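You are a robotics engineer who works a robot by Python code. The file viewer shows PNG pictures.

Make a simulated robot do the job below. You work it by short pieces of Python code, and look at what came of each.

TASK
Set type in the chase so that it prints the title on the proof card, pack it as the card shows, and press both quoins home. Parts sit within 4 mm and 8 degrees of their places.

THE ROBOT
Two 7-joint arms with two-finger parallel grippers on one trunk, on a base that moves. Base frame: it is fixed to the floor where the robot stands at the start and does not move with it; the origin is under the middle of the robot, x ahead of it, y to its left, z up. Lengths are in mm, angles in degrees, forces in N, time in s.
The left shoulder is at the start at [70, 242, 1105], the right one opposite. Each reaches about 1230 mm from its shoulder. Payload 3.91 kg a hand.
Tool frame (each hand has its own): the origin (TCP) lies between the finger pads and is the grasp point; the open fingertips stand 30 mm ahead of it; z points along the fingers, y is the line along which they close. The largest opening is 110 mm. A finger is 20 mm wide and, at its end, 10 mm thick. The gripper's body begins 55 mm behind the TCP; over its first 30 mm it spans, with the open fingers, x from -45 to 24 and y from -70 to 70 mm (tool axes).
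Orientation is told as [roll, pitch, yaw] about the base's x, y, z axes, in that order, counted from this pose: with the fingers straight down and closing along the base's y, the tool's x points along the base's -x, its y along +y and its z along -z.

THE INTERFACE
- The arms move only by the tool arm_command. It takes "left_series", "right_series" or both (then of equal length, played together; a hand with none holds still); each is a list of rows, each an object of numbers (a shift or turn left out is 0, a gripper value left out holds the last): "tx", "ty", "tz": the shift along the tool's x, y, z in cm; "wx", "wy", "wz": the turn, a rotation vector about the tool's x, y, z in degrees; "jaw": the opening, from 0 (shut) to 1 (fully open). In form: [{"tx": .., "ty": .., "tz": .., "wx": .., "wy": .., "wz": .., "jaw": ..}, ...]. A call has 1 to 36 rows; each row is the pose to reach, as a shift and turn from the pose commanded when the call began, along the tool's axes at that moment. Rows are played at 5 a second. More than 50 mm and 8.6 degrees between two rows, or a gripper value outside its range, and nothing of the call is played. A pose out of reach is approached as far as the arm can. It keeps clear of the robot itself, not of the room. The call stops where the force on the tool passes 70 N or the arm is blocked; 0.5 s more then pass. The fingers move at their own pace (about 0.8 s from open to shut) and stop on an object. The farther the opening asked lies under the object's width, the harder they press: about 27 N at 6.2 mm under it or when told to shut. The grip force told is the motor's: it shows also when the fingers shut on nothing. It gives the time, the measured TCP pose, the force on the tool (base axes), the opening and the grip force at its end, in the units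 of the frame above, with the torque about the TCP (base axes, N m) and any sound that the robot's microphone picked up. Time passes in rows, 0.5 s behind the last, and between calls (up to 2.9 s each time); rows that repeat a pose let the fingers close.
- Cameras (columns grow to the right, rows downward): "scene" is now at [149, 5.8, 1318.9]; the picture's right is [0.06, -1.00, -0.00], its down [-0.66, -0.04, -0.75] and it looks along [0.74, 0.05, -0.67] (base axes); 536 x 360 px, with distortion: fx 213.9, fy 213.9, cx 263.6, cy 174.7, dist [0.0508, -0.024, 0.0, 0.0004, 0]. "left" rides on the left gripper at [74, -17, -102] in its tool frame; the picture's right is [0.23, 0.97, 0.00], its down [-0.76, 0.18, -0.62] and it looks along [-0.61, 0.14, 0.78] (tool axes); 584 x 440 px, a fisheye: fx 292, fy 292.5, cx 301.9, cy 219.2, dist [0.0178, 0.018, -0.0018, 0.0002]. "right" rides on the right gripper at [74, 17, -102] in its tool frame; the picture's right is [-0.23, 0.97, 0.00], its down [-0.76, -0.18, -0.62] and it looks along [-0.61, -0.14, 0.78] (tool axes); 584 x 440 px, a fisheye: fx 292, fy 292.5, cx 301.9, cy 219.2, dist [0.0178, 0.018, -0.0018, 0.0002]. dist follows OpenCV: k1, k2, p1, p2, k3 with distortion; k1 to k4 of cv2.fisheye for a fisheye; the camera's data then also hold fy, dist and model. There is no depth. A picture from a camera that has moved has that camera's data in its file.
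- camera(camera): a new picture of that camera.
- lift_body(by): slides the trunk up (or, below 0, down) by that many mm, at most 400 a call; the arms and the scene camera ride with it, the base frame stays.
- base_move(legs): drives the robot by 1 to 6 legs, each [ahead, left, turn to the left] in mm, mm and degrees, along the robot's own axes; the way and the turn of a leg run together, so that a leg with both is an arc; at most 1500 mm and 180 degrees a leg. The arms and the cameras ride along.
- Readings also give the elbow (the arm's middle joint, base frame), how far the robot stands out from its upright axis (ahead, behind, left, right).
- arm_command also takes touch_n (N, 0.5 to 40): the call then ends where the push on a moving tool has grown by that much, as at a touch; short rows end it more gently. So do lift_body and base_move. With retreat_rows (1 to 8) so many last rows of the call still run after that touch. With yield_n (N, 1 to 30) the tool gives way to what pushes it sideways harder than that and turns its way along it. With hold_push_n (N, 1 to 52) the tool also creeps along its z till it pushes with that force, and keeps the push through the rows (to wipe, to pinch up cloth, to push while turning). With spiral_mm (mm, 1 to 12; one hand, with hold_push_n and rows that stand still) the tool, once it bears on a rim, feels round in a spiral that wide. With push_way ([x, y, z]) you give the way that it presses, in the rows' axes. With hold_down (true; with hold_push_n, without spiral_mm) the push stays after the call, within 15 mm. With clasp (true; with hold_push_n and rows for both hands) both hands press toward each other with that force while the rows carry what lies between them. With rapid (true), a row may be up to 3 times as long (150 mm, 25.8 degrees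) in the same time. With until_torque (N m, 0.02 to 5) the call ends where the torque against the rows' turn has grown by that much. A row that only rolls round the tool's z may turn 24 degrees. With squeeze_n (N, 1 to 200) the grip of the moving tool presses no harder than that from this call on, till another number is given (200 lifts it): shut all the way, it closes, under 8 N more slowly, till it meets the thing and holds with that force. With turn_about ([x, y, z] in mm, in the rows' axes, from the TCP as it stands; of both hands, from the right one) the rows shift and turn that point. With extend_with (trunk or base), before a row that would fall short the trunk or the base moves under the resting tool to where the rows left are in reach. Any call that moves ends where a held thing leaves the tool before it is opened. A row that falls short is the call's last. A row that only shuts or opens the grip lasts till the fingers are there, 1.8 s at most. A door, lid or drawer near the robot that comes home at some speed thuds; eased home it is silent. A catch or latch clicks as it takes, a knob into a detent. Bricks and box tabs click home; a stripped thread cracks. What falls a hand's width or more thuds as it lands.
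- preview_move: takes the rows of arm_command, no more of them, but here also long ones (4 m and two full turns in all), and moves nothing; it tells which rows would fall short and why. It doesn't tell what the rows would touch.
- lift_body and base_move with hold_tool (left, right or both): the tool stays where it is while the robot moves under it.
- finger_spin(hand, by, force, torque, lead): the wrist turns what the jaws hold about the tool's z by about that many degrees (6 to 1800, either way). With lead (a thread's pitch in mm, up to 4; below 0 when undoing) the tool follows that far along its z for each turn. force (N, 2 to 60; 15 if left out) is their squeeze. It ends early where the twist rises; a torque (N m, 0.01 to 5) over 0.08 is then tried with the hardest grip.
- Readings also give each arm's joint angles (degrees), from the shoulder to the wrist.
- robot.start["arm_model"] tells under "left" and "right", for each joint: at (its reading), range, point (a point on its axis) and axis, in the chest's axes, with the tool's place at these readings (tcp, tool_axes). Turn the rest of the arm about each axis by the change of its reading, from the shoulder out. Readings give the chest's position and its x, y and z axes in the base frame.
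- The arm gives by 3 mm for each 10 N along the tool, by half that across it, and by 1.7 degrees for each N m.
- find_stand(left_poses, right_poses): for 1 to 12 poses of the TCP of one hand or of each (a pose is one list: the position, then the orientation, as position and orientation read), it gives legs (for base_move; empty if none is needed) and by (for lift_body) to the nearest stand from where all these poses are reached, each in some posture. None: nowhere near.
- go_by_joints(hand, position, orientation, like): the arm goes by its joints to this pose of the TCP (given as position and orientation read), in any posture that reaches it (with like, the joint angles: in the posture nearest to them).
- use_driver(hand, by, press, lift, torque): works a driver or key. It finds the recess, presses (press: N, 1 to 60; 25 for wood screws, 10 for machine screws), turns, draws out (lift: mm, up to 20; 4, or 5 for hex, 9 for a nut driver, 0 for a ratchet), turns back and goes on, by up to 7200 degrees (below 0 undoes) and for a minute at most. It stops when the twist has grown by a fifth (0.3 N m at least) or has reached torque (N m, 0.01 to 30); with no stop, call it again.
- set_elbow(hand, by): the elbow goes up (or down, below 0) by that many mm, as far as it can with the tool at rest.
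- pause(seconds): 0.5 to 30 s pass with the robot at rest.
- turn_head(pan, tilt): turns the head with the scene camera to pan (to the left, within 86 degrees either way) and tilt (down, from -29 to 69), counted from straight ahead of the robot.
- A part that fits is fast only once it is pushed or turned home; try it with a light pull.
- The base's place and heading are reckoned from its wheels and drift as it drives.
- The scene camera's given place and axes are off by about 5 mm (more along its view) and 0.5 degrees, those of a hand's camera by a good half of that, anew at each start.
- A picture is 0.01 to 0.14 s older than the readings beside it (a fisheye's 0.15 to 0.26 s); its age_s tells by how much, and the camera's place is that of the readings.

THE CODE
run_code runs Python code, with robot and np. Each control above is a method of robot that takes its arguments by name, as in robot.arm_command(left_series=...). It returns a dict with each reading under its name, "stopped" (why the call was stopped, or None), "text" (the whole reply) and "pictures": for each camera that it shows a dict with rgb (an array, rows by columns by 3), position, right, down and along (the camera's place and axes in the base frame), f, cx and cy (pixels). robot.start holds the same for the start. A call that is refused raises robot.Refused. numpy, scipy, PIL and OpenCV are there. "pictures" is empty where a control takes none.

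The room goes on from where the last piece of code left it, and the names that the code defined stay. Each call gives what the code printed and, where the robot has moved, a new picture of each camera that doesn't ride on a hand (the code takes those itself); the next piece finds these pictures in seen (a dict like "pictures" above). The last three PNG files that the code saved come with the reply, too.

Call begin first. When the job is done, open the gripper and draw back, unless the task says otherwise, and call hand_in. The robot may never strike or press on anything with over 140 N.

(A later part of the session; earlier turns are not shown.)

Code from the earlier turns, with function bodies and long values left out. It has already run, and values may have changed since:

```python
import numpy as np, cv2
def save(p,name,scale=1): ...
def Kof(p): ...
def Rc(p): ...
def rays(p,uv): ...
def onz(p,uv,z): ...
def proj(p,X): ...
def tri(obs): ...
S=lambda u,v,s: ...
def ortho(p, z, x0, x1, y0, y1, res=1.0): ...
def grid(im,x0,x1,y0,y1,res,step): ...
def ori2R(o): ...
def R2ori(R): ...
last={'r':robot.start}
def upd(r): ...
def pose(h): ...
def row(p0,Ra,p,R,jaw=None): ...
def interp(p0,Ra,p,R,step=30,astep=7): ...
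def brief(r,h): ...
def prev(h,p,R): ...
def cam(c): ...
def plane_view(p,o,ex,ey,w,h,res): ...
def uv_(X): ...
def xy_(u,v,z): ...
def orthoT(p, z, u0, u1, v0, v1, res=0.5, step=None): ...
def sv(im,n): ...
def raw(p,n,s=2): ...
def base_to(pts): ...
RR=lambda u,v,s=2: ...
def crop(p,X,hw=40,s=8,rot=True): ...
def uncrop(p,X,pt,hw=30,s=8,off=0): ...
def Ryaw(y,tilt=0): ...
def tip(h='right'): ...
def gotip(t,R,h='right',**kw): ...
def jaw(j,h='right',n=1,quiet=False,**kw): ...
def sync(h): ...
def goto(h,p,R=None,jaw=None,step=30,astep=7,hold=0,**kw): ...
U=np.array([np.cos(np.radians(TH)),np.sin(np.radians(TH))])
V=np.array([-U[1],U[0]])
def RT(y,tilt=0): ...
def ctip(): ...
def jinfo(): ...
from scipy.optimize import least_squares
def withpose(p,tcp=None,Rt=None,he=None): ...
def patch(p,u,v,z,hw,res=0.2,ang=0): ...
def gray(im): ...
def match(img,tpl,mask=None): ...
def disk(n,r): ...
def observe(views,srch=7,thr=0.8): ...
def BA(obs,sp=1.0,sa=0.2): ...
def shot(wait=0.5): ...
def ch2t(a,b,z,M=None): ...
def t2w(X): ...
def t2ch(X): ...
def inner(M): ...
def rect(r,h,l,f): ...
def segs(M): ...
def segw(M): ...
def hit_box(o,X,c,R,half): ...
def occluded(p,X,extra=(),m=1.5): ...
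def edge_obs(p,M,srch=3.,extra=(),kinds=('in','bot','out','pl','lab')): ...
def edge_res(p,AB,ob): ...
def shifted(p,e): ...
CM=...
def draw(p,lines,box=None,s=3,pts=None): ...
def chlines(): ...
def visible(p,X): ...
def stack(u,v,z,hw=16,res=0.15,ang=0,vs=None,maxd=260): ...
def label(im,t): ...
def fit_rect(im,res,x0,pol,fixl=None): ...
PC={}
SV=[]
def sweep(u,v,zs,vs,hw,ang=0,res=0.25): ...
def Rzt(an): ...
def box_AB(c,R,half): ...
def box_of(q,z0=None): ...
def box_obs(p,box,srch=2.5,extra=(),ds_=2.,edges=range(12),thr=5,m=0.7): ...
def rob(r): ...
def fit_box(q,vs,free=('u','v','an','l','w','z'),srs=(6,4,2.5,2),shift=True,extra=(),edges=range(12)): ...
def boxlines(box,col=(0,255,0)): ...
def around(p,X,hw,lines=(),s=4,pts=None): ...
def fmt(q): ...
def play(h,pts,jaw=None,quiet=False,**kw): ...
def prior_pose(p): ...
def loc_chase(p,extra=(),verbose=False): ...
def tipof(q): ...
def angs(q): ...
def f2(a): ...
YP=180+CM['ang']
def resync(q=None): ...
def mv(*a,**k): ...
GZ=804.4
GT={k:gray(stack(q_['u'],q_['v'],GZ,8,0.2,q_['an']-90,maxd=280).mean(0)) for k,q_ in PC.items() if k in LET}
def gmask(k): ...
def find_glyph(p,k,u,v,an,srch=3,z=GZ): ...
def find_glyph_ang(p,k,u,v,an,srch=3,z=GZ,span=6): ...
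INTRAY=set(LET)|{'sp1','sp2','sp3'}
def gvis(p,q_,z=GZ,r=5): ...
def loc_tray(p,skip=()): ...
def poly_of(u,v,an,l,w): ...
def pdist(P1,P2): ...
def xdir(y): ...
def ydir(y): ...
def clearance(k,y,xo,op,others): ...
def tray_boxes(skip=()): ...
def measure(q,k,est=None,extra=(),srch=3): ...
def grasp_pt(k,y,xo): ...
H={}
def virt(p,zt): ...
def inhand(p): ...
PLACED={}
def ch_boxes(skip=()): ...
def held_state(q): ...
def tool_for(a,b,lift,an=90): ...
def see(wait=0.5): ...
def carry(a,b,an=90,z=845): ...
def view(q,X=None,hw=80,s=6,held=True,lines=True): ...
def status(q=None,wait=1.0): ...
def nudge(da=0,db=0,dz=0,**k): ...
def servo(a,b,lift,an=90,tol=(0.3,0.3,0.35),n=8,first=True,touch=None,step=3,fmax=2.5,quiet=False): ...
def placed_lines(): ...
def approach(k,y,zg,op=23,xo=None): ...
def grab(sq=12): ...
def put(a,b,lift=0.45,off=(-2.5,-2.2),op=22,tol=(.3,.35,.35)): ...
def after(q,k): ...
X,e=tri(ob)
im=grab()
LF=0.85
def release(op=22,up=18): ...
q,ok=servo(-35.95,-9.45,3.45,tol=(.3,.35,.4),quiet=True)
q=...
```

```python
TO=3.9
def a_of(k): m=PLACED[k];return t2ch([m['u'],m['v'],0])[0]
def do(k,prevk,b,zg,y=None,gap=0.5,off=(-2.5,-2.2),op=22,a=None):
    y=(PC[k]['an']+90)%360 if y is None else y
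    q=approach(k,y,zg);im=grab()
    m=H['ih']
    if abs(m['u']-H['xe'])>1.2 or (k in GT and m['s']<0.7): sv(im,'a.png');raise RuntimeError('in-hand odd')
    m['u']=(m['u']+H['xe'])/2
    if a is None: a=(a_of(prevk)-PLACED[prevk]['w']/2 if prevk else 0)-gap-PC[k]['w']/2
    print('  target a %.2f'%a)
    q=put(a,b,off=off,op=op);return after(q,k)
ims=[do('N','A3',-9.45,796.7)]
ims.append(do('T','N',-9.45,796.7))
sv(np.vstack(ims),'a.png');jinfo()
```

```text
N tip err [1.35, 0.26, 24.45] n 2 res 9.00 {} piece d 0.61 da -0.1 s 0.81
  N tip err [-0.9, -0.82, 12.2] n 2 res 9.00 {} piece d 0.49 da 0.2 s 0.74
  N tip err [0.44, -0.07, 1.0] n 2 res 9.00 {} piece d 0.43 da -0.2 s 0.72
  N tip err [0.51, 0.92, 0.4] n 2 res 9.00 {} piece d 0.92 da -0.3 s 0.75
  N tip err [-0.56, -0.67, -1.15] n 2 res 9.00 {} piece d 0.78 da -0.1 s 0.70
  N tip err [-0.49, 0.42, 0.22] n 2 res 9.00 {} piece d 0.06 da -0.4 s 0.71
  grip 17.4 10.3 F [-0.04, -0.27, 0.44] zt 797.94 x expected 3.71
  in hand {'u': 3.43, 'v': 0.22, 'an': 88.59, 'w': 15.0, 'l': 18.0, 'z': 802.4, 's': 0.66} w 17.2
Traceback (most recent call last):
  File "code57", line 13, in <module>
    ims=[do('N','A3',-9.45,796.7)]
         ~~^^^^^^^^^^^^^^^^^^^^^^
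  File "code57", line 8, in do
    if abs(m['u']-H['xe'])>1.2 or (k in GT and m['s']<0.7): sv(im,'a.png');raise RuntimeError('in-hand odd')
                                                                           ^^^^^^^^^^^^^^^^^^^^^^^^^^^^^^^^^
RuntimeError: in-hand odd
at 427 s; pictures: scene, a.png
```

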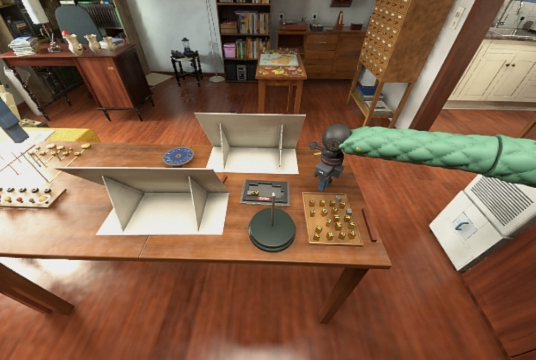

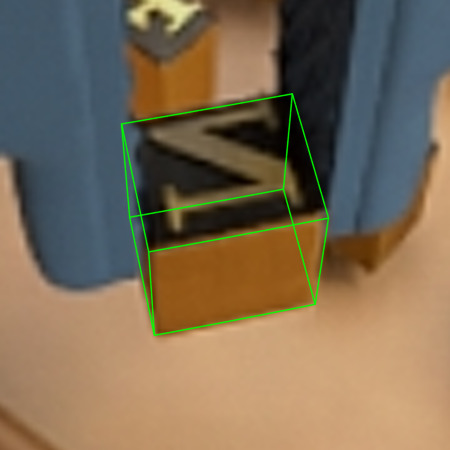

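```python
q=H['pre']
L=sum([boxlines(box_of(PC[k]))[:4] for k in INTRAY],[])
sv(draw(q,L,(60,460,0,300),3),'a.png')
print({k:(gvis(q,PC[k]),f2(np.array(find_glyph(q,k,PC[k]['u'],PC[k]['v'],PC[k]['an']))-[PC[k]['u'],PC[k]['v'],0])) for k in INTRAY if k in GT})
```

```text
{'B': (False, [1.79, 2.82, 0.13]), 'R2': (False, [-0.61, 4.2, -0.02]), 'R1': (False, [-2.26, -3.59, 0.19]), 'D': (True, [-0.08, 0.21, 0.85]), 'E': (False, [1.43, -1.44, 0.3]), 'P': (False, [3.13, 2.87, -0.03]), 'A2': (False, [-2.97, 3.03, 0.1]), 'T': (False, [-0.09, -0.61, 0.15]), 'G': (False, [-3.32, 2.64, 0.09]), 'A1': (False, [-3.57, 2.29, 0.12]), 'S1': (False, [1.15, -3.71, 0.07]), 'M': (False, [2.15, 2.95, 0.16]), 'O': (False, [-3.38, -0.15, 0.23]), 'U': (True, [-0.15, 0.13, 0.87]), 'H': (False, [3.05, -1.58, 0.04]), 'F': (False, [-0.19, 0.17, 0.88]), 'S2': (False, [2.81, -1.19, 0.16])}
at 427 s; pictures: a.png
```

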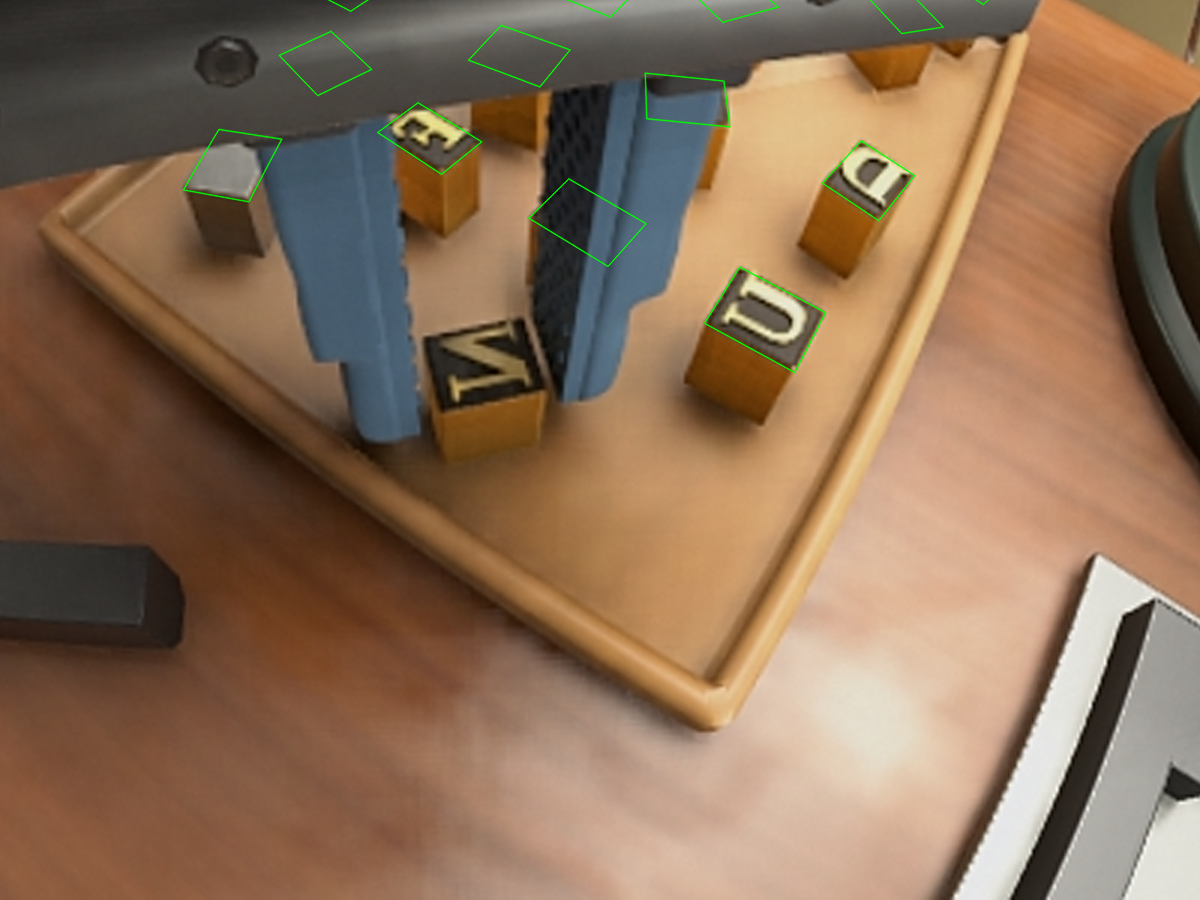

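```python
def loc_tray(p,skip=()):
    p=prior_pose(p);X=[];uv=[];names=[]
    for k in INTRAY:
        if k in skip or k not in GT or not gvis(p,PC[k],r=2.5): continue
        u,v,s=find_glyph(p,k,PC[k]['u'],PC[k]['v'],PC[k]['an'])
        if s>0.78: X.append(xy_(PC[k]['u'],PC[k]['v'],GZ));uv.append(proj(p,xy_(u,v,GZ))[0]);names.append(k)
    if len(X)<1:
        p['n']=len(X);p['res']=9;p['e']=np.zeros(6);p['off']={};return p
    X=np.array(X);uv=np.array(uv)
    e=least_squares(lambda x:np.r_[rob((proj(shifted(p,x),X)-uv).ravel()/0.15),x[:3]/0.6,x[3:]/0.06],np.r_[np.median([X[i]-onz(p,uv[i],GZ) for i in range(len(X))],0),0,0,0],max_nfev=30).x
    q=shifted(p,e);r=np.linalg.norm(proj(q,X)-uv,axis=1);q['n']=len(X);q['res']=np.median(r);q['e']=e;q['off']={k:round(float(x),1) for k,x in zip(names,r) if x>0.7}
    return q
q=loc_tray(H['post']);H['zt']=tipof(q)[2];H['xe']=(np.array([PC['N']['u'],PC['N']['v']])-tipof(q)[:2])@xdir(H['y'])
m,_=inhand(H['up']);print(q['n'],H['zt'],H['xe'],fmt(m));H['ih']=m;m['u']=(m['u']+H['xe'])/2
q=put(a_of('A3')-7.5-0.5-7.5,-9.45);ims=[after(q,'N')]
ims.append(do('T','N',-9.45,796.7))
sv(np.vstack(ims),'a.png');jinfo()
```

```text
2 797.4194018765555 3.4205092477171535 {'u': 3.74, 'v': 0.16, 'an': 88.47, 'w': 15.0, 'l': 18.0, 'z': 802.4, 's': 0.65}
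  servo 0 [0.9, -0.68, -0.08] ang 0.09 F [-0.18, 0.08, -0.58] n 259 res 0.16 w 17.2
  servo 0 [0.25, -0.06, 0.27] ang 0.09 F [-0.22, 0.25, -0.7] n 263 res 0.19 w 17.2
  servo 7 [0.48, 0.05, 0.01] ang 0.03 F [-0.29, -0.43, -0.5] n 238 res 0.17 w 17.2
  servo 0 [0.08, 0.19, 0.3] ang 0.03 F [0.33, 0.06, -0.77] n 239 res 0.18 w 17.2
  in hand now [3.62, -0.03, 91.08, 0.75]
  released N w 22.6 F [0.18, -0.21, 0.46] set at [-51.54, -9.29, 1.65] seen at [-50.71, -9.5] ang 0.7 s 0.90
  T tip err [0.1, 0.17, 23.17] n 8 res 0.06 {} piece d 0.06 da -0.1 s 0.98
  T tip err [0.98, 0.45, 13.11] n 8 res 0.06 {} piece d 0.05 da -0.2 s 0.96
  T tip err [-0.12, -0.05, 0.22] n 7 res 0.08 {} piece d 0.06 da -0.2 s 0.96
  grip 17.4 10.4 F [-0.37, -0.13, 0.63] zt 796.93 x expected 3.62
  in hand {'u': 3.64, 'v': 0.02, 'an': 90.7, 'w': 14.0, 'l': 18.0, 'z': 802.4, 's': 0.92} w 17.4
  target a -65.71
  servo 0 [0.14, -0.1, 0.01] ang -0.24 F [0.24, 0.24, -0.12] n 267 res 0.18 w 17.4
  servo 0 [-0.7, 0.76, 0.33] ang -0.18 F [0.16, -0.31, -0.7] n 271 res 0.18 w 17.4
  servo 0 [0.08, -0.31, 0.18] ang 0.26 F [-0.08, -0.06, -0.97] n 284 res 0.17 w 17.4
  in hand now [3.96, 0.03, 92.63, 0.81]
  released T w 22.1 F [0.56, -0.31, 0.36] set at [-65.6, -9.74, 1.48] seen at [-65.66, -9.66] ang 1.5 s 0.94
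joints [80.1, 29.5, -95.4, 104.4, -101.2, 81.9, -10.2] elbow [ -87.8  491.3 1134.3] chest z 1221.8
at 477 s; pictures: scene, a.png
```

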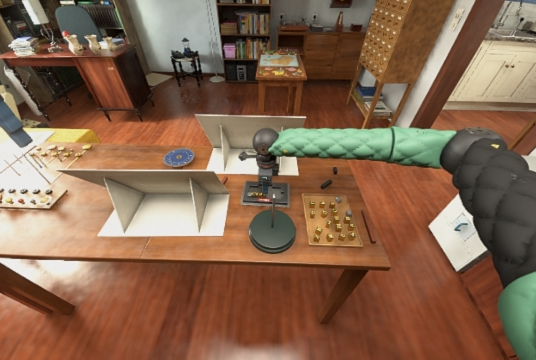

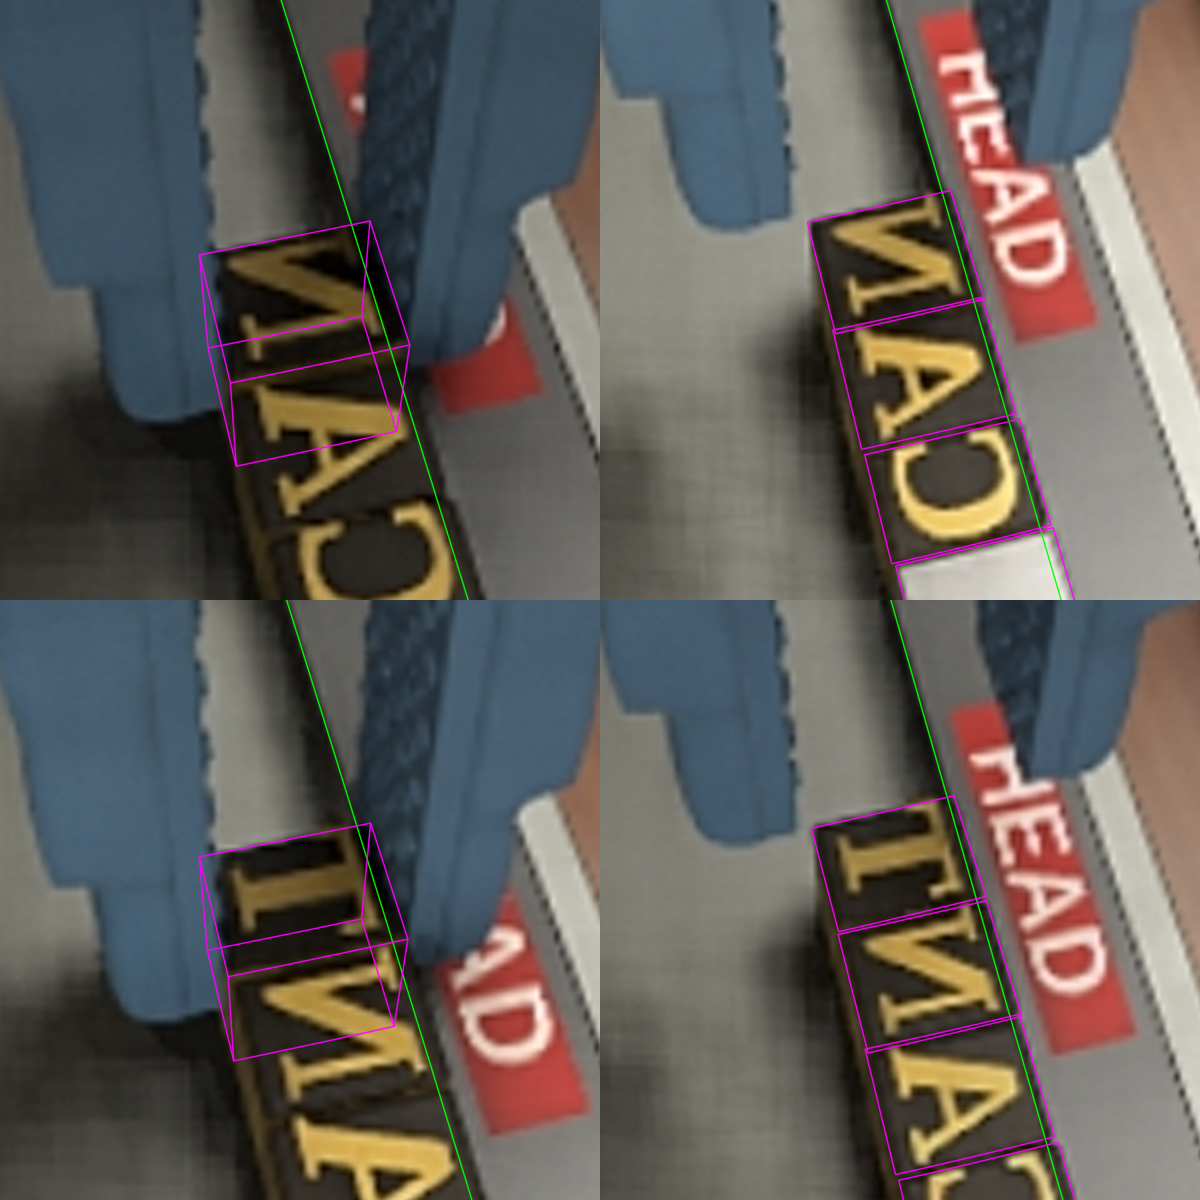

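```python
def elbow_up(z=1220):
    e=last['r']['right_elbow'][2]
    if e<z-50:
        upd(robot.set_elbow(hand='right',by=float(z-e)));jinfo()
mv(z=850,quiet=True);elbow_up()
ims=[do('O','T',-9.45,796.7)]
ims.append(do('S2','O',-9.45,796.7))
sv(np.vstack(ims),'a.png')
sv(do('sp3','S2',-9.45,796.7),'b.png')
```

```text
joints [91.5, 27.7, -107.5, 105.1, -93.8, 73.2, -8.6] elbow [ -74.4  478.4 1222.1] chest z 1218.9
  O tip err [0.1, -0.03, 25.29] n 5 res 0.05 {} piece d 0.16 da -0.9 s 0.87
  O tip err [-0.23, -0.21, 12.36] n 4 res 0.05 {} piece d 0.26 da 2.2 s 0.79
  O tip err [1.51, 1.49, 0.53] n 5 res 0.02 {} piece d 0.23 da 6.0 s 0.77
Traceback (most recent call last):
  File "code60", line 7, in <module>
    ims=[do('O','T',-9.45,796.7)]
         ~~^^^^^^^^^^^^^^^^^^^^^
  File "code57", line 6, in do
    q=approach(k,y,zg);im=grab()
  File "code51", line 15, in approach
    raw(q,'a.png');raise RuntimeError('piece not where expected')
                   ^^^^^^^^^^^^^^^^^^^^^^^^^^^^^^^^^^^^^^^^^^^^^^
RuntimeError: piece not where expected
at 487 s; pictures: scene, a.png
```

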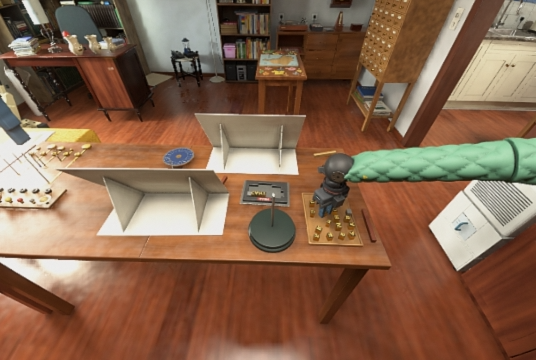

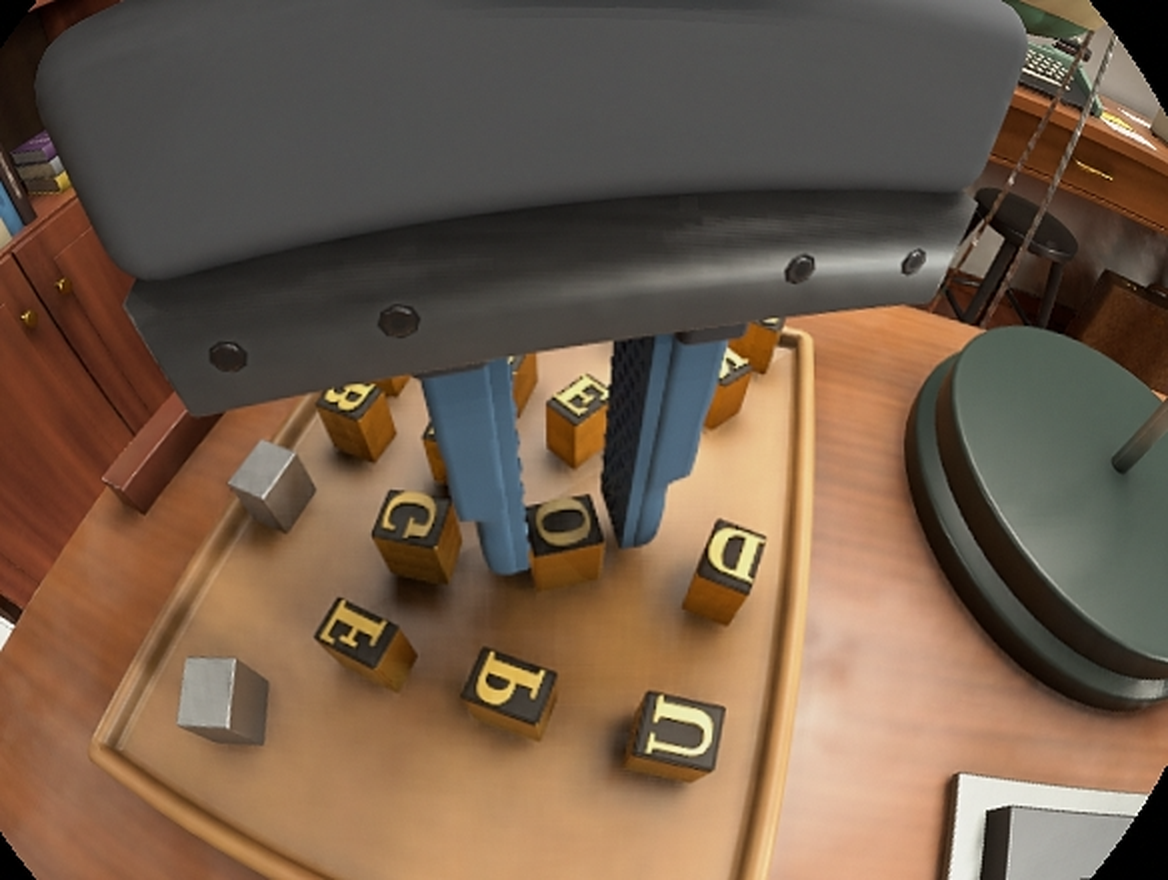

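```python
def approach(k,y,zg,op=24,xo=None,resume=False):
    xo=10-PC[k]['w']/2+0.6 if xo is None else xo
    if not resume:
        if ctip()[2]<840: mv(z=845,quiet=True)
        g=grasp_pt(k,y,xo)
        if ctip()[0]>260: mv(230,340,845,jaw=op/110,step=40,quiet=True)
        mv(*g,845,y,jaw=op/110,step=40,quiet=True)
        mv(z=824,step=12,quiet=True)
    for i,z in enumerate((811,zg+5,zg,zg,zg,zg,None)[2*resume:]):
        q=loc_tray(shot(),skip=(k,));resync(q);m=measure(q,k,extra=tray_boxes((k,)))
        d=np.hypot(m['u']-PC[k]['u'],m['v']-PC[k]['v']);da=m['an']-PC[k]['an']
        e=tipof(q)-np.r_[grasp_pt(k,y,xo),zg]
        done=z is None or (abs(e[2])<0.5 and np.hypot(*e[:2])<0.6)
        bad=d>1.5 or (i==0 and not resume and abs(da)>3) or m['s']<(0.62 if k in GT else 8)
        if i==0 or done or bad or q['off']: print(' ',k,i,'tip err',f2(e),'n',q['n'],'res %.2f'%q['res'],q['off'],'piece d %.2f da %.1f s %.2f'%(d,da,m['s']))
        if bad: raw(q,'a.png');raise RuntimeError('piece not where expected')
        if done: break
        r=mv(*grasp_pt(k,y,xo),z,y,step=3.5,touch_n=4,quiet=True)
        if r['stopped']: raw(shot(),'a.png');raise RuntimeError('touch')
    H.clear();H.update(k=k,y=y,xo=xo,zg=zg,pre=q);return q
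def do(k,prevk,b,zg,y=None,gap=0.5,off=(-2.5,-2.2),op=22,a=None,resume=False,**kw):
    y=(PC[k]['an']+90)%360 if y is None else y
    q=approach(k,y,zg,resume=resume);im=grab()
    m=H['ih']
    if abs(m['u']-H['xe'])>1.2 or (k in GT and m['s']<0.6): sv(im,'a.png');raise RuntimeError('in-hand odd')
    m['u']=(m['u']+H['xe'])/2
    if a is None: a=(a_of(prevk)-PLACED[prevk]['w']/2 if prevk else 0)-gap-PC[k]['w']/2
    print('  target a %.2f'%a)
    q=put(a,b,off=off,op=op,**kw);return after(q,k)
ims=[do('O','T',-9.45,796.7,resume=True)]
ims.append(do('S2','O',-9.45,796.7))
sv(np.vstack(ims),'a.png')
sv(do('sp3','S2',-9.45,796.7),'b.png')
```

```text
O 0 tip err [1.39, 1.4, 0.62] n 4 res 0.05 {} piece d 0.22 da 5.5 s 0.78
  O 2 tip err [-0.01, -0.26, -0.03] n 4 res 0.08 {} piece d 0.26 da 3.6 s 0.77
  grip 17.3 10.2 F [-0.08, -0.29, 0.26] zt 796.74 x expected 2.92
  in hand {'u': 3.28, 'v': -0.02, 'an': 90.0, 'w': 15.0, 'l': 18.0, 'z': 802.4, 's': 0.73} w 17.3
  target a -80.66
  servo 0 [-0.81, 0.69, -0.21] ang 0.33 F [0.41, 0.29, -0.34] n 280 res 0.15 w 17.3
  servo 0 [0.59, -0.15, 0.5] ang -0.16 F [-0.1, 0.33, -1.15] n 274 res 0.17 w 17.3
  servo 3 [0.16, -0.28, -0.32] ang -0.15 F [0.24, -0.06, -0.12] n 270 res 0.19 w 17.3
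  in hand now [3.18, -0.08, 96.0, 0.84]
  released O w 21.8 F [0.27, 0.21, -0.07] set at [-80.51, -9.73, 0.98] seen at [-80.74, -10.02] ang 5.1 s 0.95
  S2 0 tip err [0.22, 0.75, 28.9] n 2 res 0.04 {} piece d 0.12 da -0.6 s 0.94
  S2 3 tip err [0.36, -0.02, 0.26] n 2 res 0.11 {} piece d 0.24 da -0.8 s 0.93
  grip 17.3 10.2 F [-0.18, 0.29, 0.18] zt 796.81 x expected 4.66
  in hand {'u': 4.86, 'v': 0.02, 'an': 88.47, 'w': 11.0, 'l': 18.0, 'z': 802.4, 's': 0.84} w 17.3
  target a -94.24
  servo 0 [0.9, -0.74, 0.06] ang 0.17 F [0.19, -0.11, -0.28] n 271 res 0.15 w 17.3
  servo 1 [0.65, 0.59, -0.38] ang -0.27 F [-0.06, 0.18, -0.72] n 262 res 0.19 w 17.3
  servo 3 [-0.29, 0.17, -0.29] ang -0.03 F [0.57, 0.07, -0.41] n 260 res 0.15 w 17.3
  in hand now [5.16, 0.05, 92.85, 0.72]
  released S2 w 26.5 F [0.41, -0.01, 0.06] set at [-94.62, -9.23, 1.06] seen at [-94.61, -9.26] ang 1.8 s 0.83
  sp3 0 tip err [0.06, -0.7, 28.77] n 11 res 0.05 {} piece d 0.42 da 0.9 s 31.00
  sp3 4 tip err [0.31, -0.32, 0.3] n 10 res 0.10 {} piece d 0.42 da 1.2 s 31.00
  grip 17.6 10.3 F [-0.07, -0.32, 0.41] zt 796.79 x expected 3.24
  in hand {'u': 2.86, 'v': -0.33, 'an': 90.78, 'w': 15.0, 'l': 18.0, 'z': 800.4, 'n': 18.0, 's': 18.0} w 17.6
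  target a -108.11
  servo 1 [0.04, -0.58, 0.63] ang 0.17 F [-0.17, 0.25, -0.44] n 259 res 0.16 w 17.6
  servo 0 [-0.56, -0.19, -0.81] ang -0.26 F [0.22, 0.32, -0.52] n 259 res 0.16 w 17.6
  servo 6 [0.0, -0.16, 0.15] ang -0.04 F [-0.03, 0.19, -0.35] n 256 res 0.16 w 17.6
  in hand now [3.06, 1.05, 92.14, 16.0]
  released sp3 w 25.6 F [0.16, 0.14, 0.15] set at [-108.1, -9.64, 1.2] seen at [-108.21, -10.17] ang 2.9 s 13.00
at 581 s; pictures: scene, a.png, b.png
```

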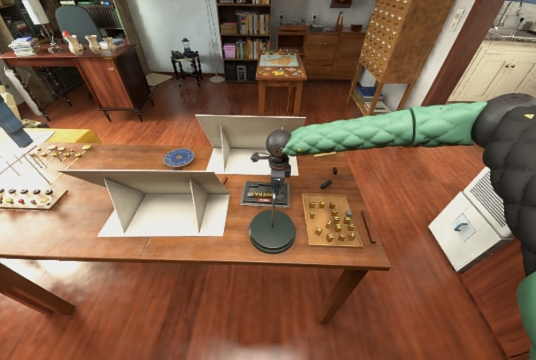

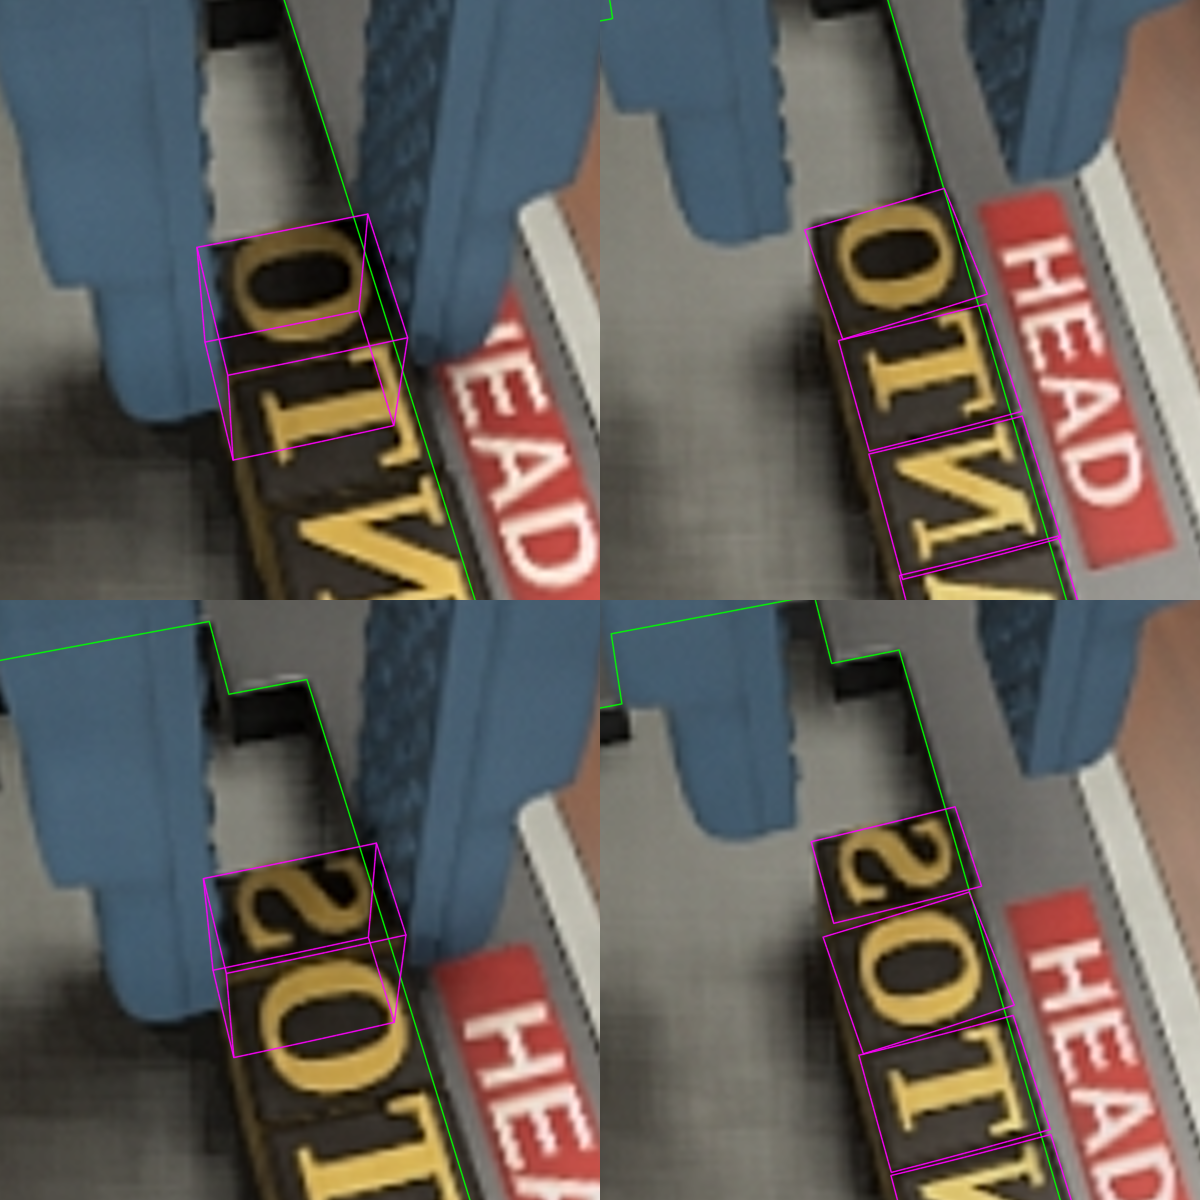

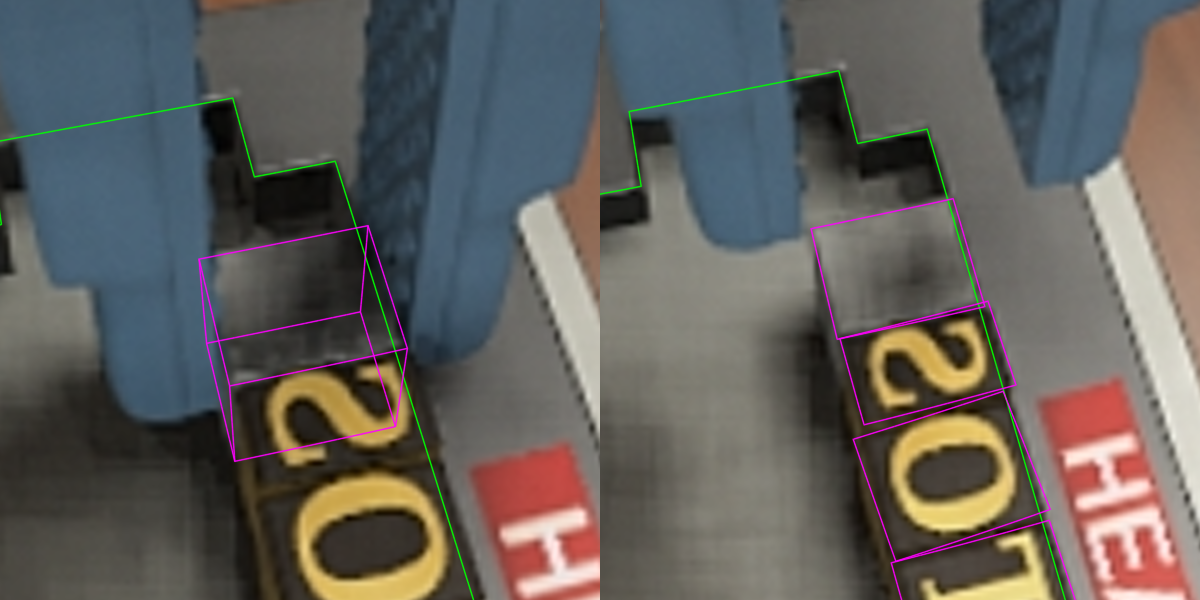

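```python
ZT=779.4
PLACED['O']['an']=PLACED['S2']['an']=90+CM['ang']
mv(z=860,quiet=True);mv(230,300,860,jaw=0.9,quiet=True);mv(120,200,860,quiet=True)
PC['reg'].update(z0=ZT,z=795.3)
vs=[]
for (u,v,z,y) in [(105,75,850,280),(105,57,850,196),(105,57,825,196)]:
    mv(u,v,z,y,quiet=True);q=prior_pose(shot());resync(q);vs.append(q);jinfo()
m,v2=fit_box(PC['reg'],vs+[SV[4],SV[5]],free=('u','v','an','l','w','z','z0'),srs=(4,2.5,1.5));print(fmt(m));PC['reg']=m
sv(np.hstack([around(p,box_of(m)[0],130,boxlines(box_of(m)),2) for p in v2[:3]]),'a.png')
```

```text
joints [88.4, 34.7, -104.2, 66.7, -85.3, 75.4, -156.3] elbow [-133.1  506.1 1198.6] chest z 1221.8
joints [89.8, 33.0, -106.9, 63.5, -82.6, 74.2, -74.5] elbow [-119.9  496.6 1205.1] chest z 1218.3
joints [88.0, 32.2, -107.0, 62.1, -83.1, 72.9, -75.0] elbow [-112.1  493.1 1192.4] chest z 1218.2
{'u': 107.38, 'v': 54.49, 'an': 15.83, 'l': 113.31, 'w': 11.8, 'z': 791.78, 'z0': 776.4, 'n': 603.0}
at 592 s; pictures: scene, a.png
```

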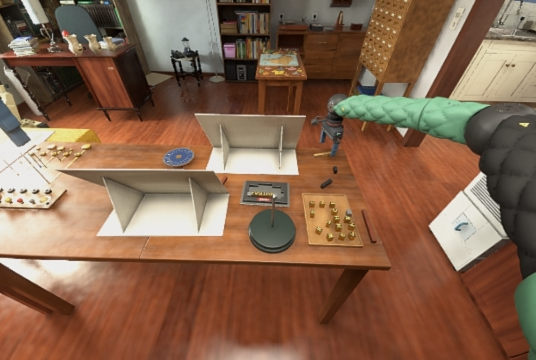

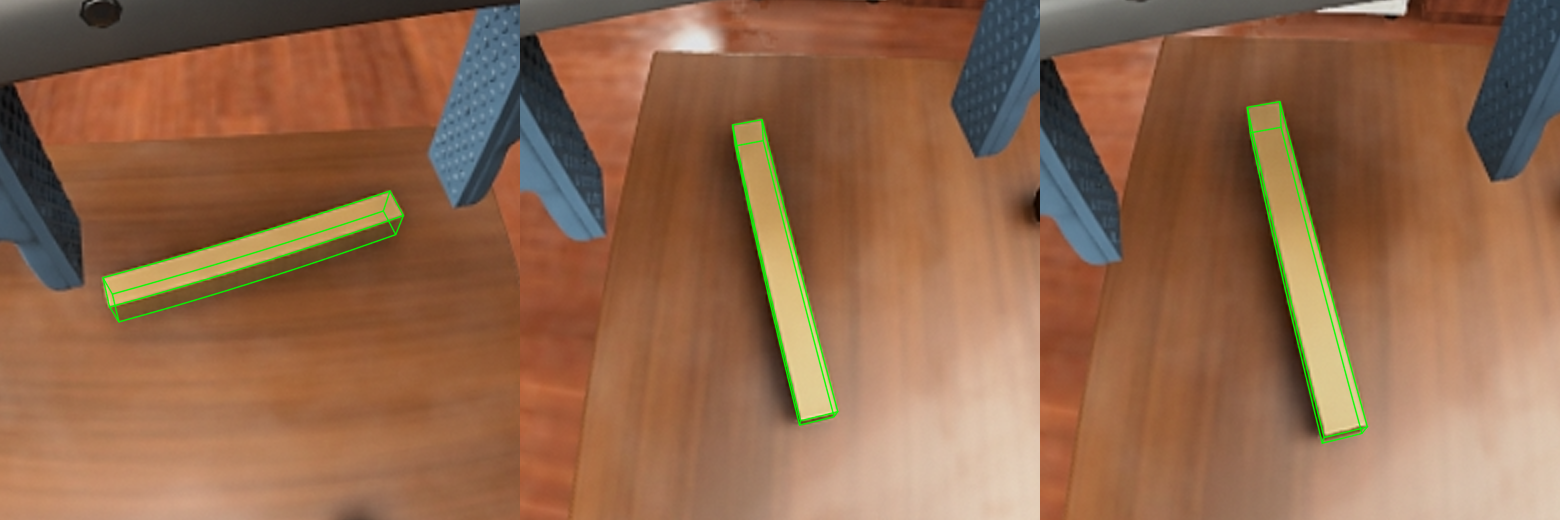

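```python
def fit_rigid(q0,p,srs=(5,3,2,1.5),extra=(),edges=range(12),zs=1.0):
    # fixed sizes; free u,v,an and a common shift in z
    q=dict(q0);zb=q0['z']
    for sr in srs:
        ob=box_obs(p,box_of(q),sr,extra,edges=edges)
        if len(ob)<4: q['n']=len(ob);q['res']=9;return q
        def mk(x): return dict(q,u=x[0],v=x[1],an=x[2],z=x[3],z0=x[3]-(q0['z']-q0['z0']))
        x0=np.array([q['u'],q['v'],q['an'],q['z']])
        s=least_squares(lambda x:np.r_[rob(edge_res(p,box_AB(*box_of(mk(x))),ob)/0.4),(x[:3]-x0[:3])/4,(x[3]-zb)/zs*2],x0,max_nfev=30);q=mk(s.x)
    q['n']=len(ob);q['res']=float(np.median(np.abs(edge_res(p,box_AB(*box_of(q)),ob))));return q
def look_at(k,edges=range(12),zs=1.0,srs=(5,3,2,1.5)):
    q=prior_pose(shot());resync(q);m=fit_rigid(PC[k],q,edges=edges,zs=zs,srs=srs)
    print(' ',k,'shift',f2([m[a]-PC[k][a] for a in('u','v','an','z')]),'n',m['n'],'res %.2f'%m['res'],'tip',f2(tipof(q)));return q,m
PC['reg'].update(l=112.8,w=11.9,z=792.4,z0=777.2)
y=195.8
mv(107.4,54.6,810,y,jaw=26/110,step=8,quiet=True);q,m=look_at('reg');PC['reg'].update(u=m['u'],v=m['v'])
mv(m['u'],m['v'],798,y,step=4,touch_n=4,quiet=True);q,m=look_at('reg')
mv(m['u'],m['v'],787,y,step=3,touch_n=4,quiet=True);q,m=look_at('reg')
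sv(around(q,box_of(m)[0],150,boxlines(box_of(m)),3),'a.png')
```

```text
reg shift [0.07, -0.42, -0.19, 0.43] n 70 res 0.07 tip [107.39, 53.57, 812.95]
  reg shift [0.32, -0.04, -0.06, 0.1] n 75 res 0.09 tip [107.77, 53.9, 798.79]
  reg shift [-0.33, -0.65, 0.03, -0.01] n 66 res 0.11 tip [106.86, 53.25, 785.96]
at 598 s; pictures: scene, a.png
```

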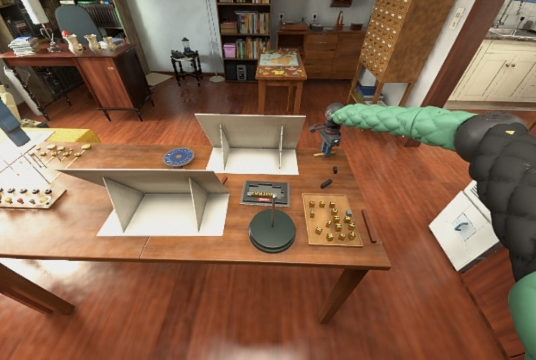

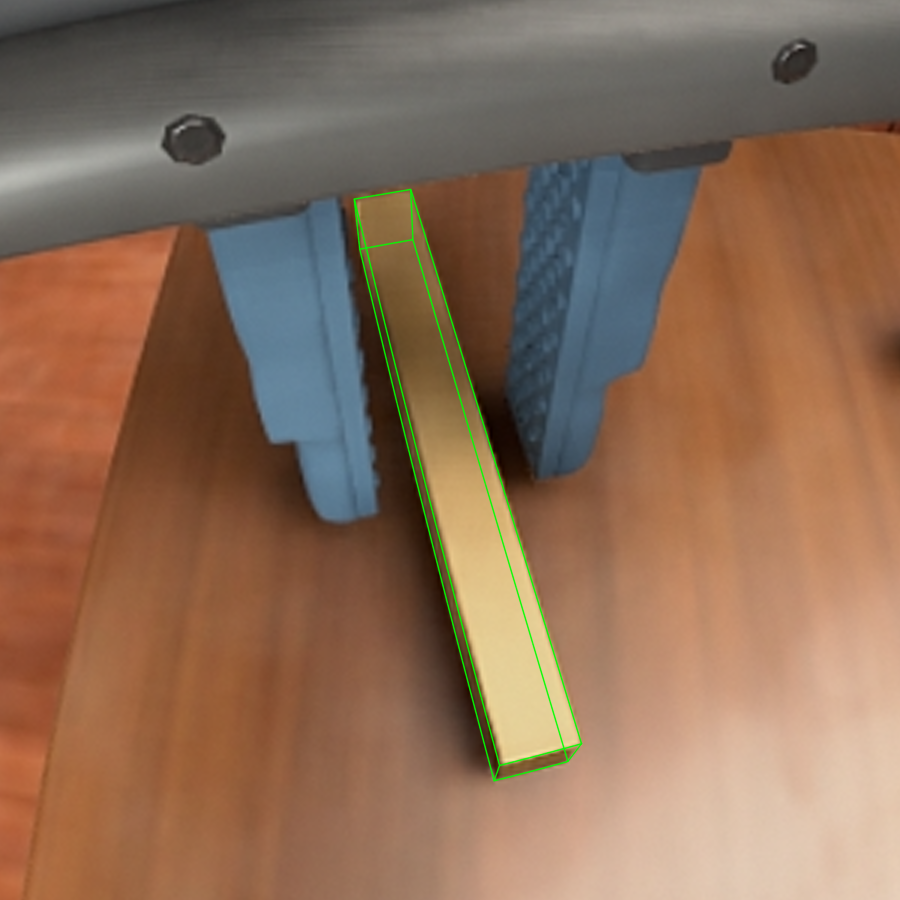

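```python
def grab_stick(k,q,m,y,sq=15,wexp=None,edges=range(12),zup=850):
    t=tipof(q);H.clear();H.update(k=k,y=y)
    H['zt']=t[2]-m['z0']+781.4;d=np.array([m['u'],m['v']])-t[:2]
    est=dict(m,u=float(d@xdir(y)),v=0.,an=float(np.round((m['an']-y+180)/90)*90%180),z0=781.4,z=781.4+m['z']-m['z0'])
    r=jaw(0,squeeze_n=sq,n=2,quiet=True);print('  grip',r['right_grip_width'],r['right_finger_force'])
    if wexp and abs(r['right_grip_width']-wexp)>1.5: raw(shot(),'a.png');raise RuntimeError('grip width')
    mv(z=t[2]+15,step=4,quiet=True);mv(z=zup,step=15,quiet=True)
    H['up']=shot();qv=virt(H['up'],H['zt']);mi=fit_rigid(est,qv,edges=edges,zs=0.5,srs=(3,2,1.5))
    print('  expected',fmt(est));print('  in hand',fmt(mi),'w',qv['w']);H['ih']=mi;H['est']=est
    return qv
qv=grab_stick('reg',q,m,y,wexp=11.5)
sv(around(qv,box_of(H['ih'])[0],150,boxlines(box_of(H['ih'])),3),'a.png')
```

```text
grip 11.0 12.1
  expected {'u': 0.29, 'v': 0.0, 'an': 0.0, 'l': 112.8, 'w': 11.9, 'z': 796.6, 'z0': 781.4, 'n': 66.0, 'res': 0.11}
  in hand {'u': -0.25, 'v': -0.17, 'an': -0.36, 'l': 112.8, 'w': 11.9, 'z': 796.6, 'z0': 781.4, 'n': 44.0, 'res': 0.15} w 11.4
at 603 s; pictures: scene, a.png
```

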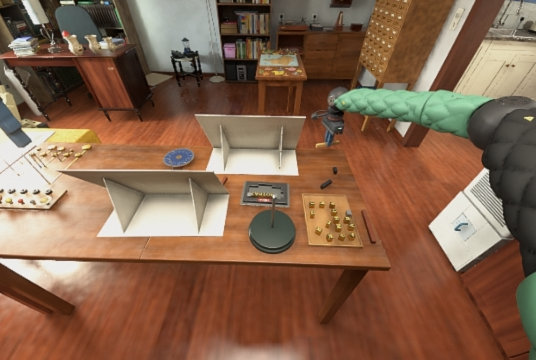

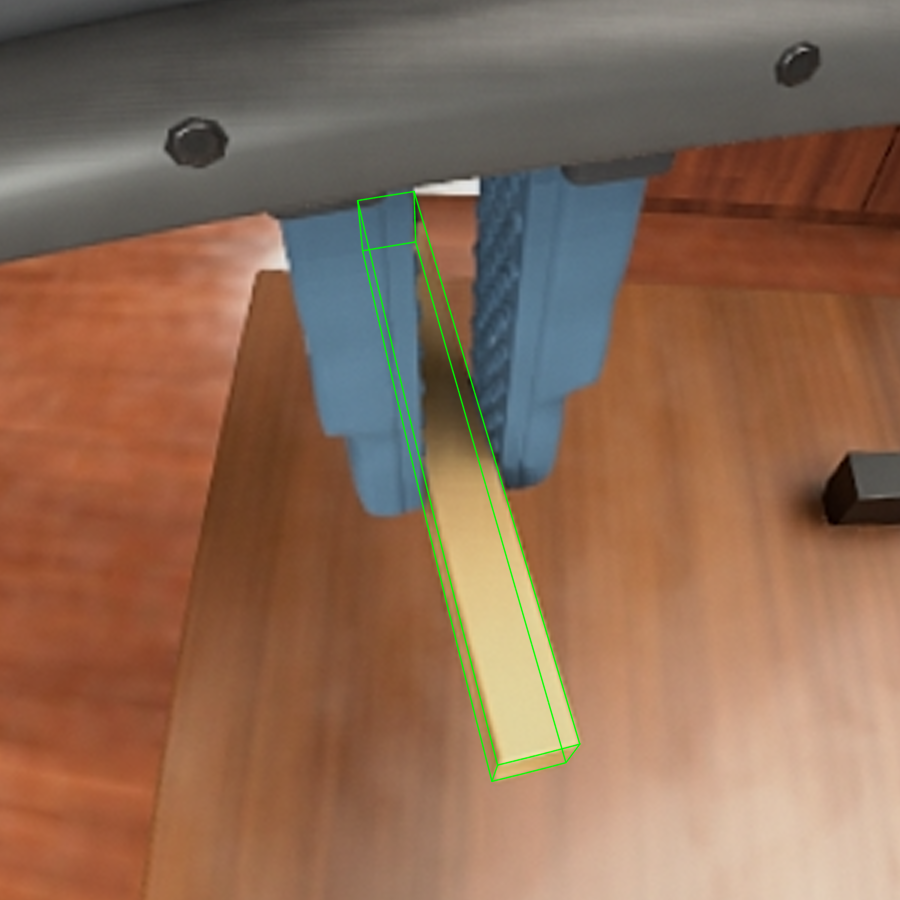

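```python
def carry(a,b,an=90,z=845):
    t=tool_for(a,b,0,an);c=ctip()
    if c[0]<260:
        if c[1]<300: mv(min(c[0],140),310,z,step=35,quiet=True)
        mv(230,float(np.clip(ctip()[1],310,345)),z,t[3],step=35,quiet=True)
    mv(t[0],t[1],z,t[3],step=35,quiet=True)
H['ih'].update(u=0.,v=0.,an=-0.2)
carry(-58.5,-42,0,850)
mv(z=H['zt']+LF+30,step=10,quiet=True);see()
q,ok=servo(-58.5,-42,LF+14,0,tol=(1,1,1.2),touch=4,step=5)
q,ok=servo(-58.0,-42,LF+2.5,0,tol=(.7,1,1.0),touch=4,step=4)
sv(view(q,hw=140,s=3),'a.png')
for i in range(8):
    nudge(dz=-0.6);q=status()
    if last['r']['right_mean force'][2]>0.8: break
```

```text
servo 0 [-2.16, -0.04, 0.89] ang -0.06 F [-0.17, -0.19, -0.34] n 214 res 0.13 w 11.4
  servo 1 [-0.08, 0.22, -0.26] ang -0.06 F [0.06, -0.11, -0.29] n 215 res 0.13 w 11.4
  servo 0 [-0.05, 0.85, 1.37] ang -0.06 F [0.1, -0.28, -0.24] n 206 res 0.15 w 11.4
  servo 1 [-0.18, -0.13, -0.26] ang -0.13 F [-0.21, 0.09, 0.08] n 205 res 0.12 w 11.4
tip [-57.64, -41.96, 791.84] F [-0.12, 0.04, -0.2] held [-57.63, -41.96, 1.67]
tip [-57.45, -42.94, 792.01] F [0.46, 0.34, 1.79] held [-57.47, -42.93, 1.84]
at 620 s; pictures: scene, a.png
```

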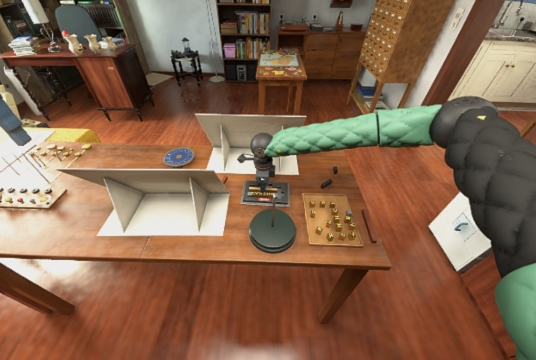

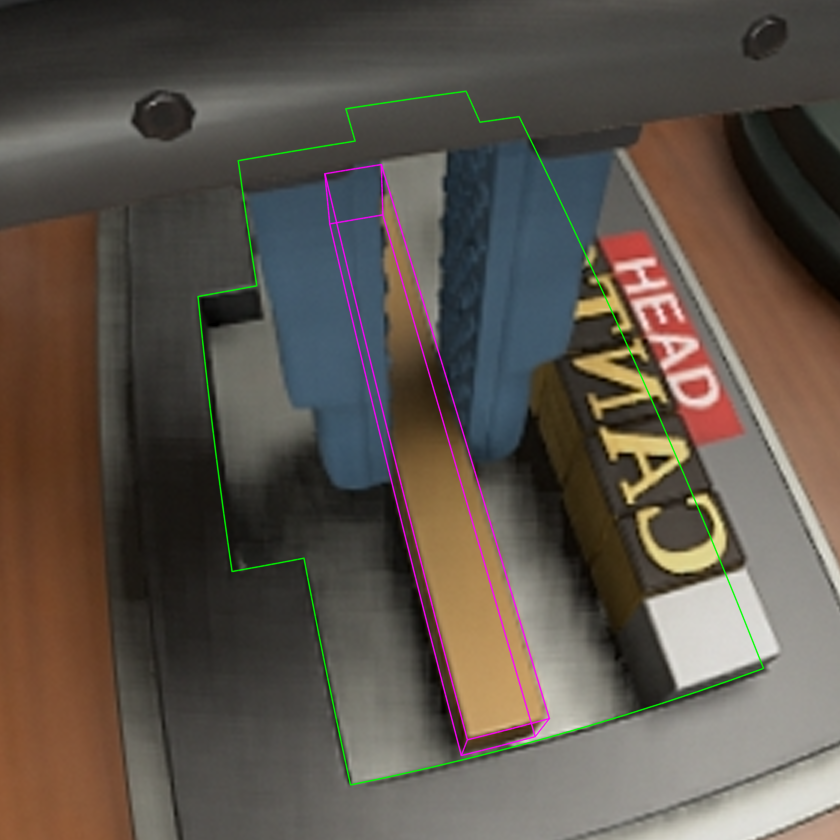

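```python
def jrows(ws,**kw):
    r=upd(robot.arm_command(right_series=[{'jaw':float(w/110)} for w in ws],**kw));w1=r['right_grip_width']
    r2=upd(robot.pause(seconds=0.5));return w1,r2['right_grip_width'],r2['right_finger_force']
nudge(dz=0.4)
for name,seq in [('direct',[15.0,15.0]),('direct',[15.0]),('two-step',None),('ramp',[6,8,10,11,12,13,14,15])]:
    for rep in range(2):
        if seq is None: print(' ',jrows([10.5]));print(name,jrows([14.5]))
        else: print(name,jrows(seq))
        print('   shut',jrows([0,0],squeeze_n=12))
```

```text
direct (15.4, 15.4, 0.1)
   shut (11.2, 11.2, 12.3)
direct (15.5, 15.5, 0.1)
   shut (11.2, 11.2, 11.9)
direct (15.2, 15.2, 0.0)
   shut (11.2, 11.2, 11.7)
direct (15.1, 15.1, 0.2)
   shut (11.3, 11.3, 11.6)
  (11.3, 11.3, 11.7)
two-step (14.3, 14.3, 0.0)
   shut (11.2, 11.2, 11.0)
  (11.2, 11.2, 11.0)
two-step (14.3, 14.3, 0.0)
   shut (11.4, 11.4, 10.7)
ramp (15.2, 15.2, 0.2)
   shut (11.5, 11.5, 10.3)
ramp (15.1, 15.1, 0.0)
   shut (11.1, 11.1, 10.3)
at 648 s; pictures: scene
```

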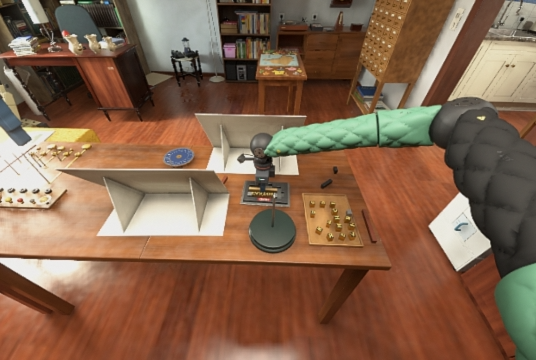

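```python
q=see();h=held_state(q);jaw(16/110,n=2);H['ih']=None
PLACED['reg']=dict(h,z=798.2,z0=782.2)
mv(z=815,step=4,quiet=True)
def goch(a,b,z,yaw=None,**k):
    c=ch2t(a,b,0);k.setdefault('quiet',True);return mv(c[0],c[1],z,YP if yaw is None else yaw,**k)
def tipch(q): return t2ch(tipof(q))
def servo_tip(a,b,z,tol=(.6,.6,.5),n=5,yaw=None,**k):
    for i in range(n):
        r=goch(a,b,z,yaw,**k);q=see();e=tipch(q)-[a,b,z]
        if r['stopped'] or (abs(e)<=tol).all(): break
    print('  tip at',f2(tipch(q)),'F',f2(Fch()));return q
def Fch():
    F=np.array(last['r'].get('right_mean force',last['r']['right_force']));return np.array([F[:2]@U,F[:2]@V,F[2]])
goch(-60,-62.5,815,jaw=0,squeeze_n=12,hold=3)
q=see();m=fit_rigid(PLACED['reg'],q,extra=ch_boxes(('reg',)),zs=0.3);print(f2(t2ch([m['u'],m['v'],m['z']])),m['an']-CM['ang'],m['n'])
q=servo_tip(-60,-62.5,804)
q=servo_tip(-60,-62.5,790,step=3,touch_n=4)
sv(view(q,hw=140,s=3),'a.png')
```

```text
right t 649.1 pos [976.4, -26.3, 822.4] ori [-0.3, -0.4, 137.5] F [-0.3, -0.5, 0.3] w 16.6 ff 0.0 stop None
[-56.29, -41.78, 798.09] 0.15378674662671044 86
  tip at [-60.22, -62.85, 803.69] F [0.03, -0.41, -0.01]
  tip at [-60.38, -62.15, 789.72] F [0.02, -0.09, -0.59]
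at 658 s; pictures: scene, a.png
```

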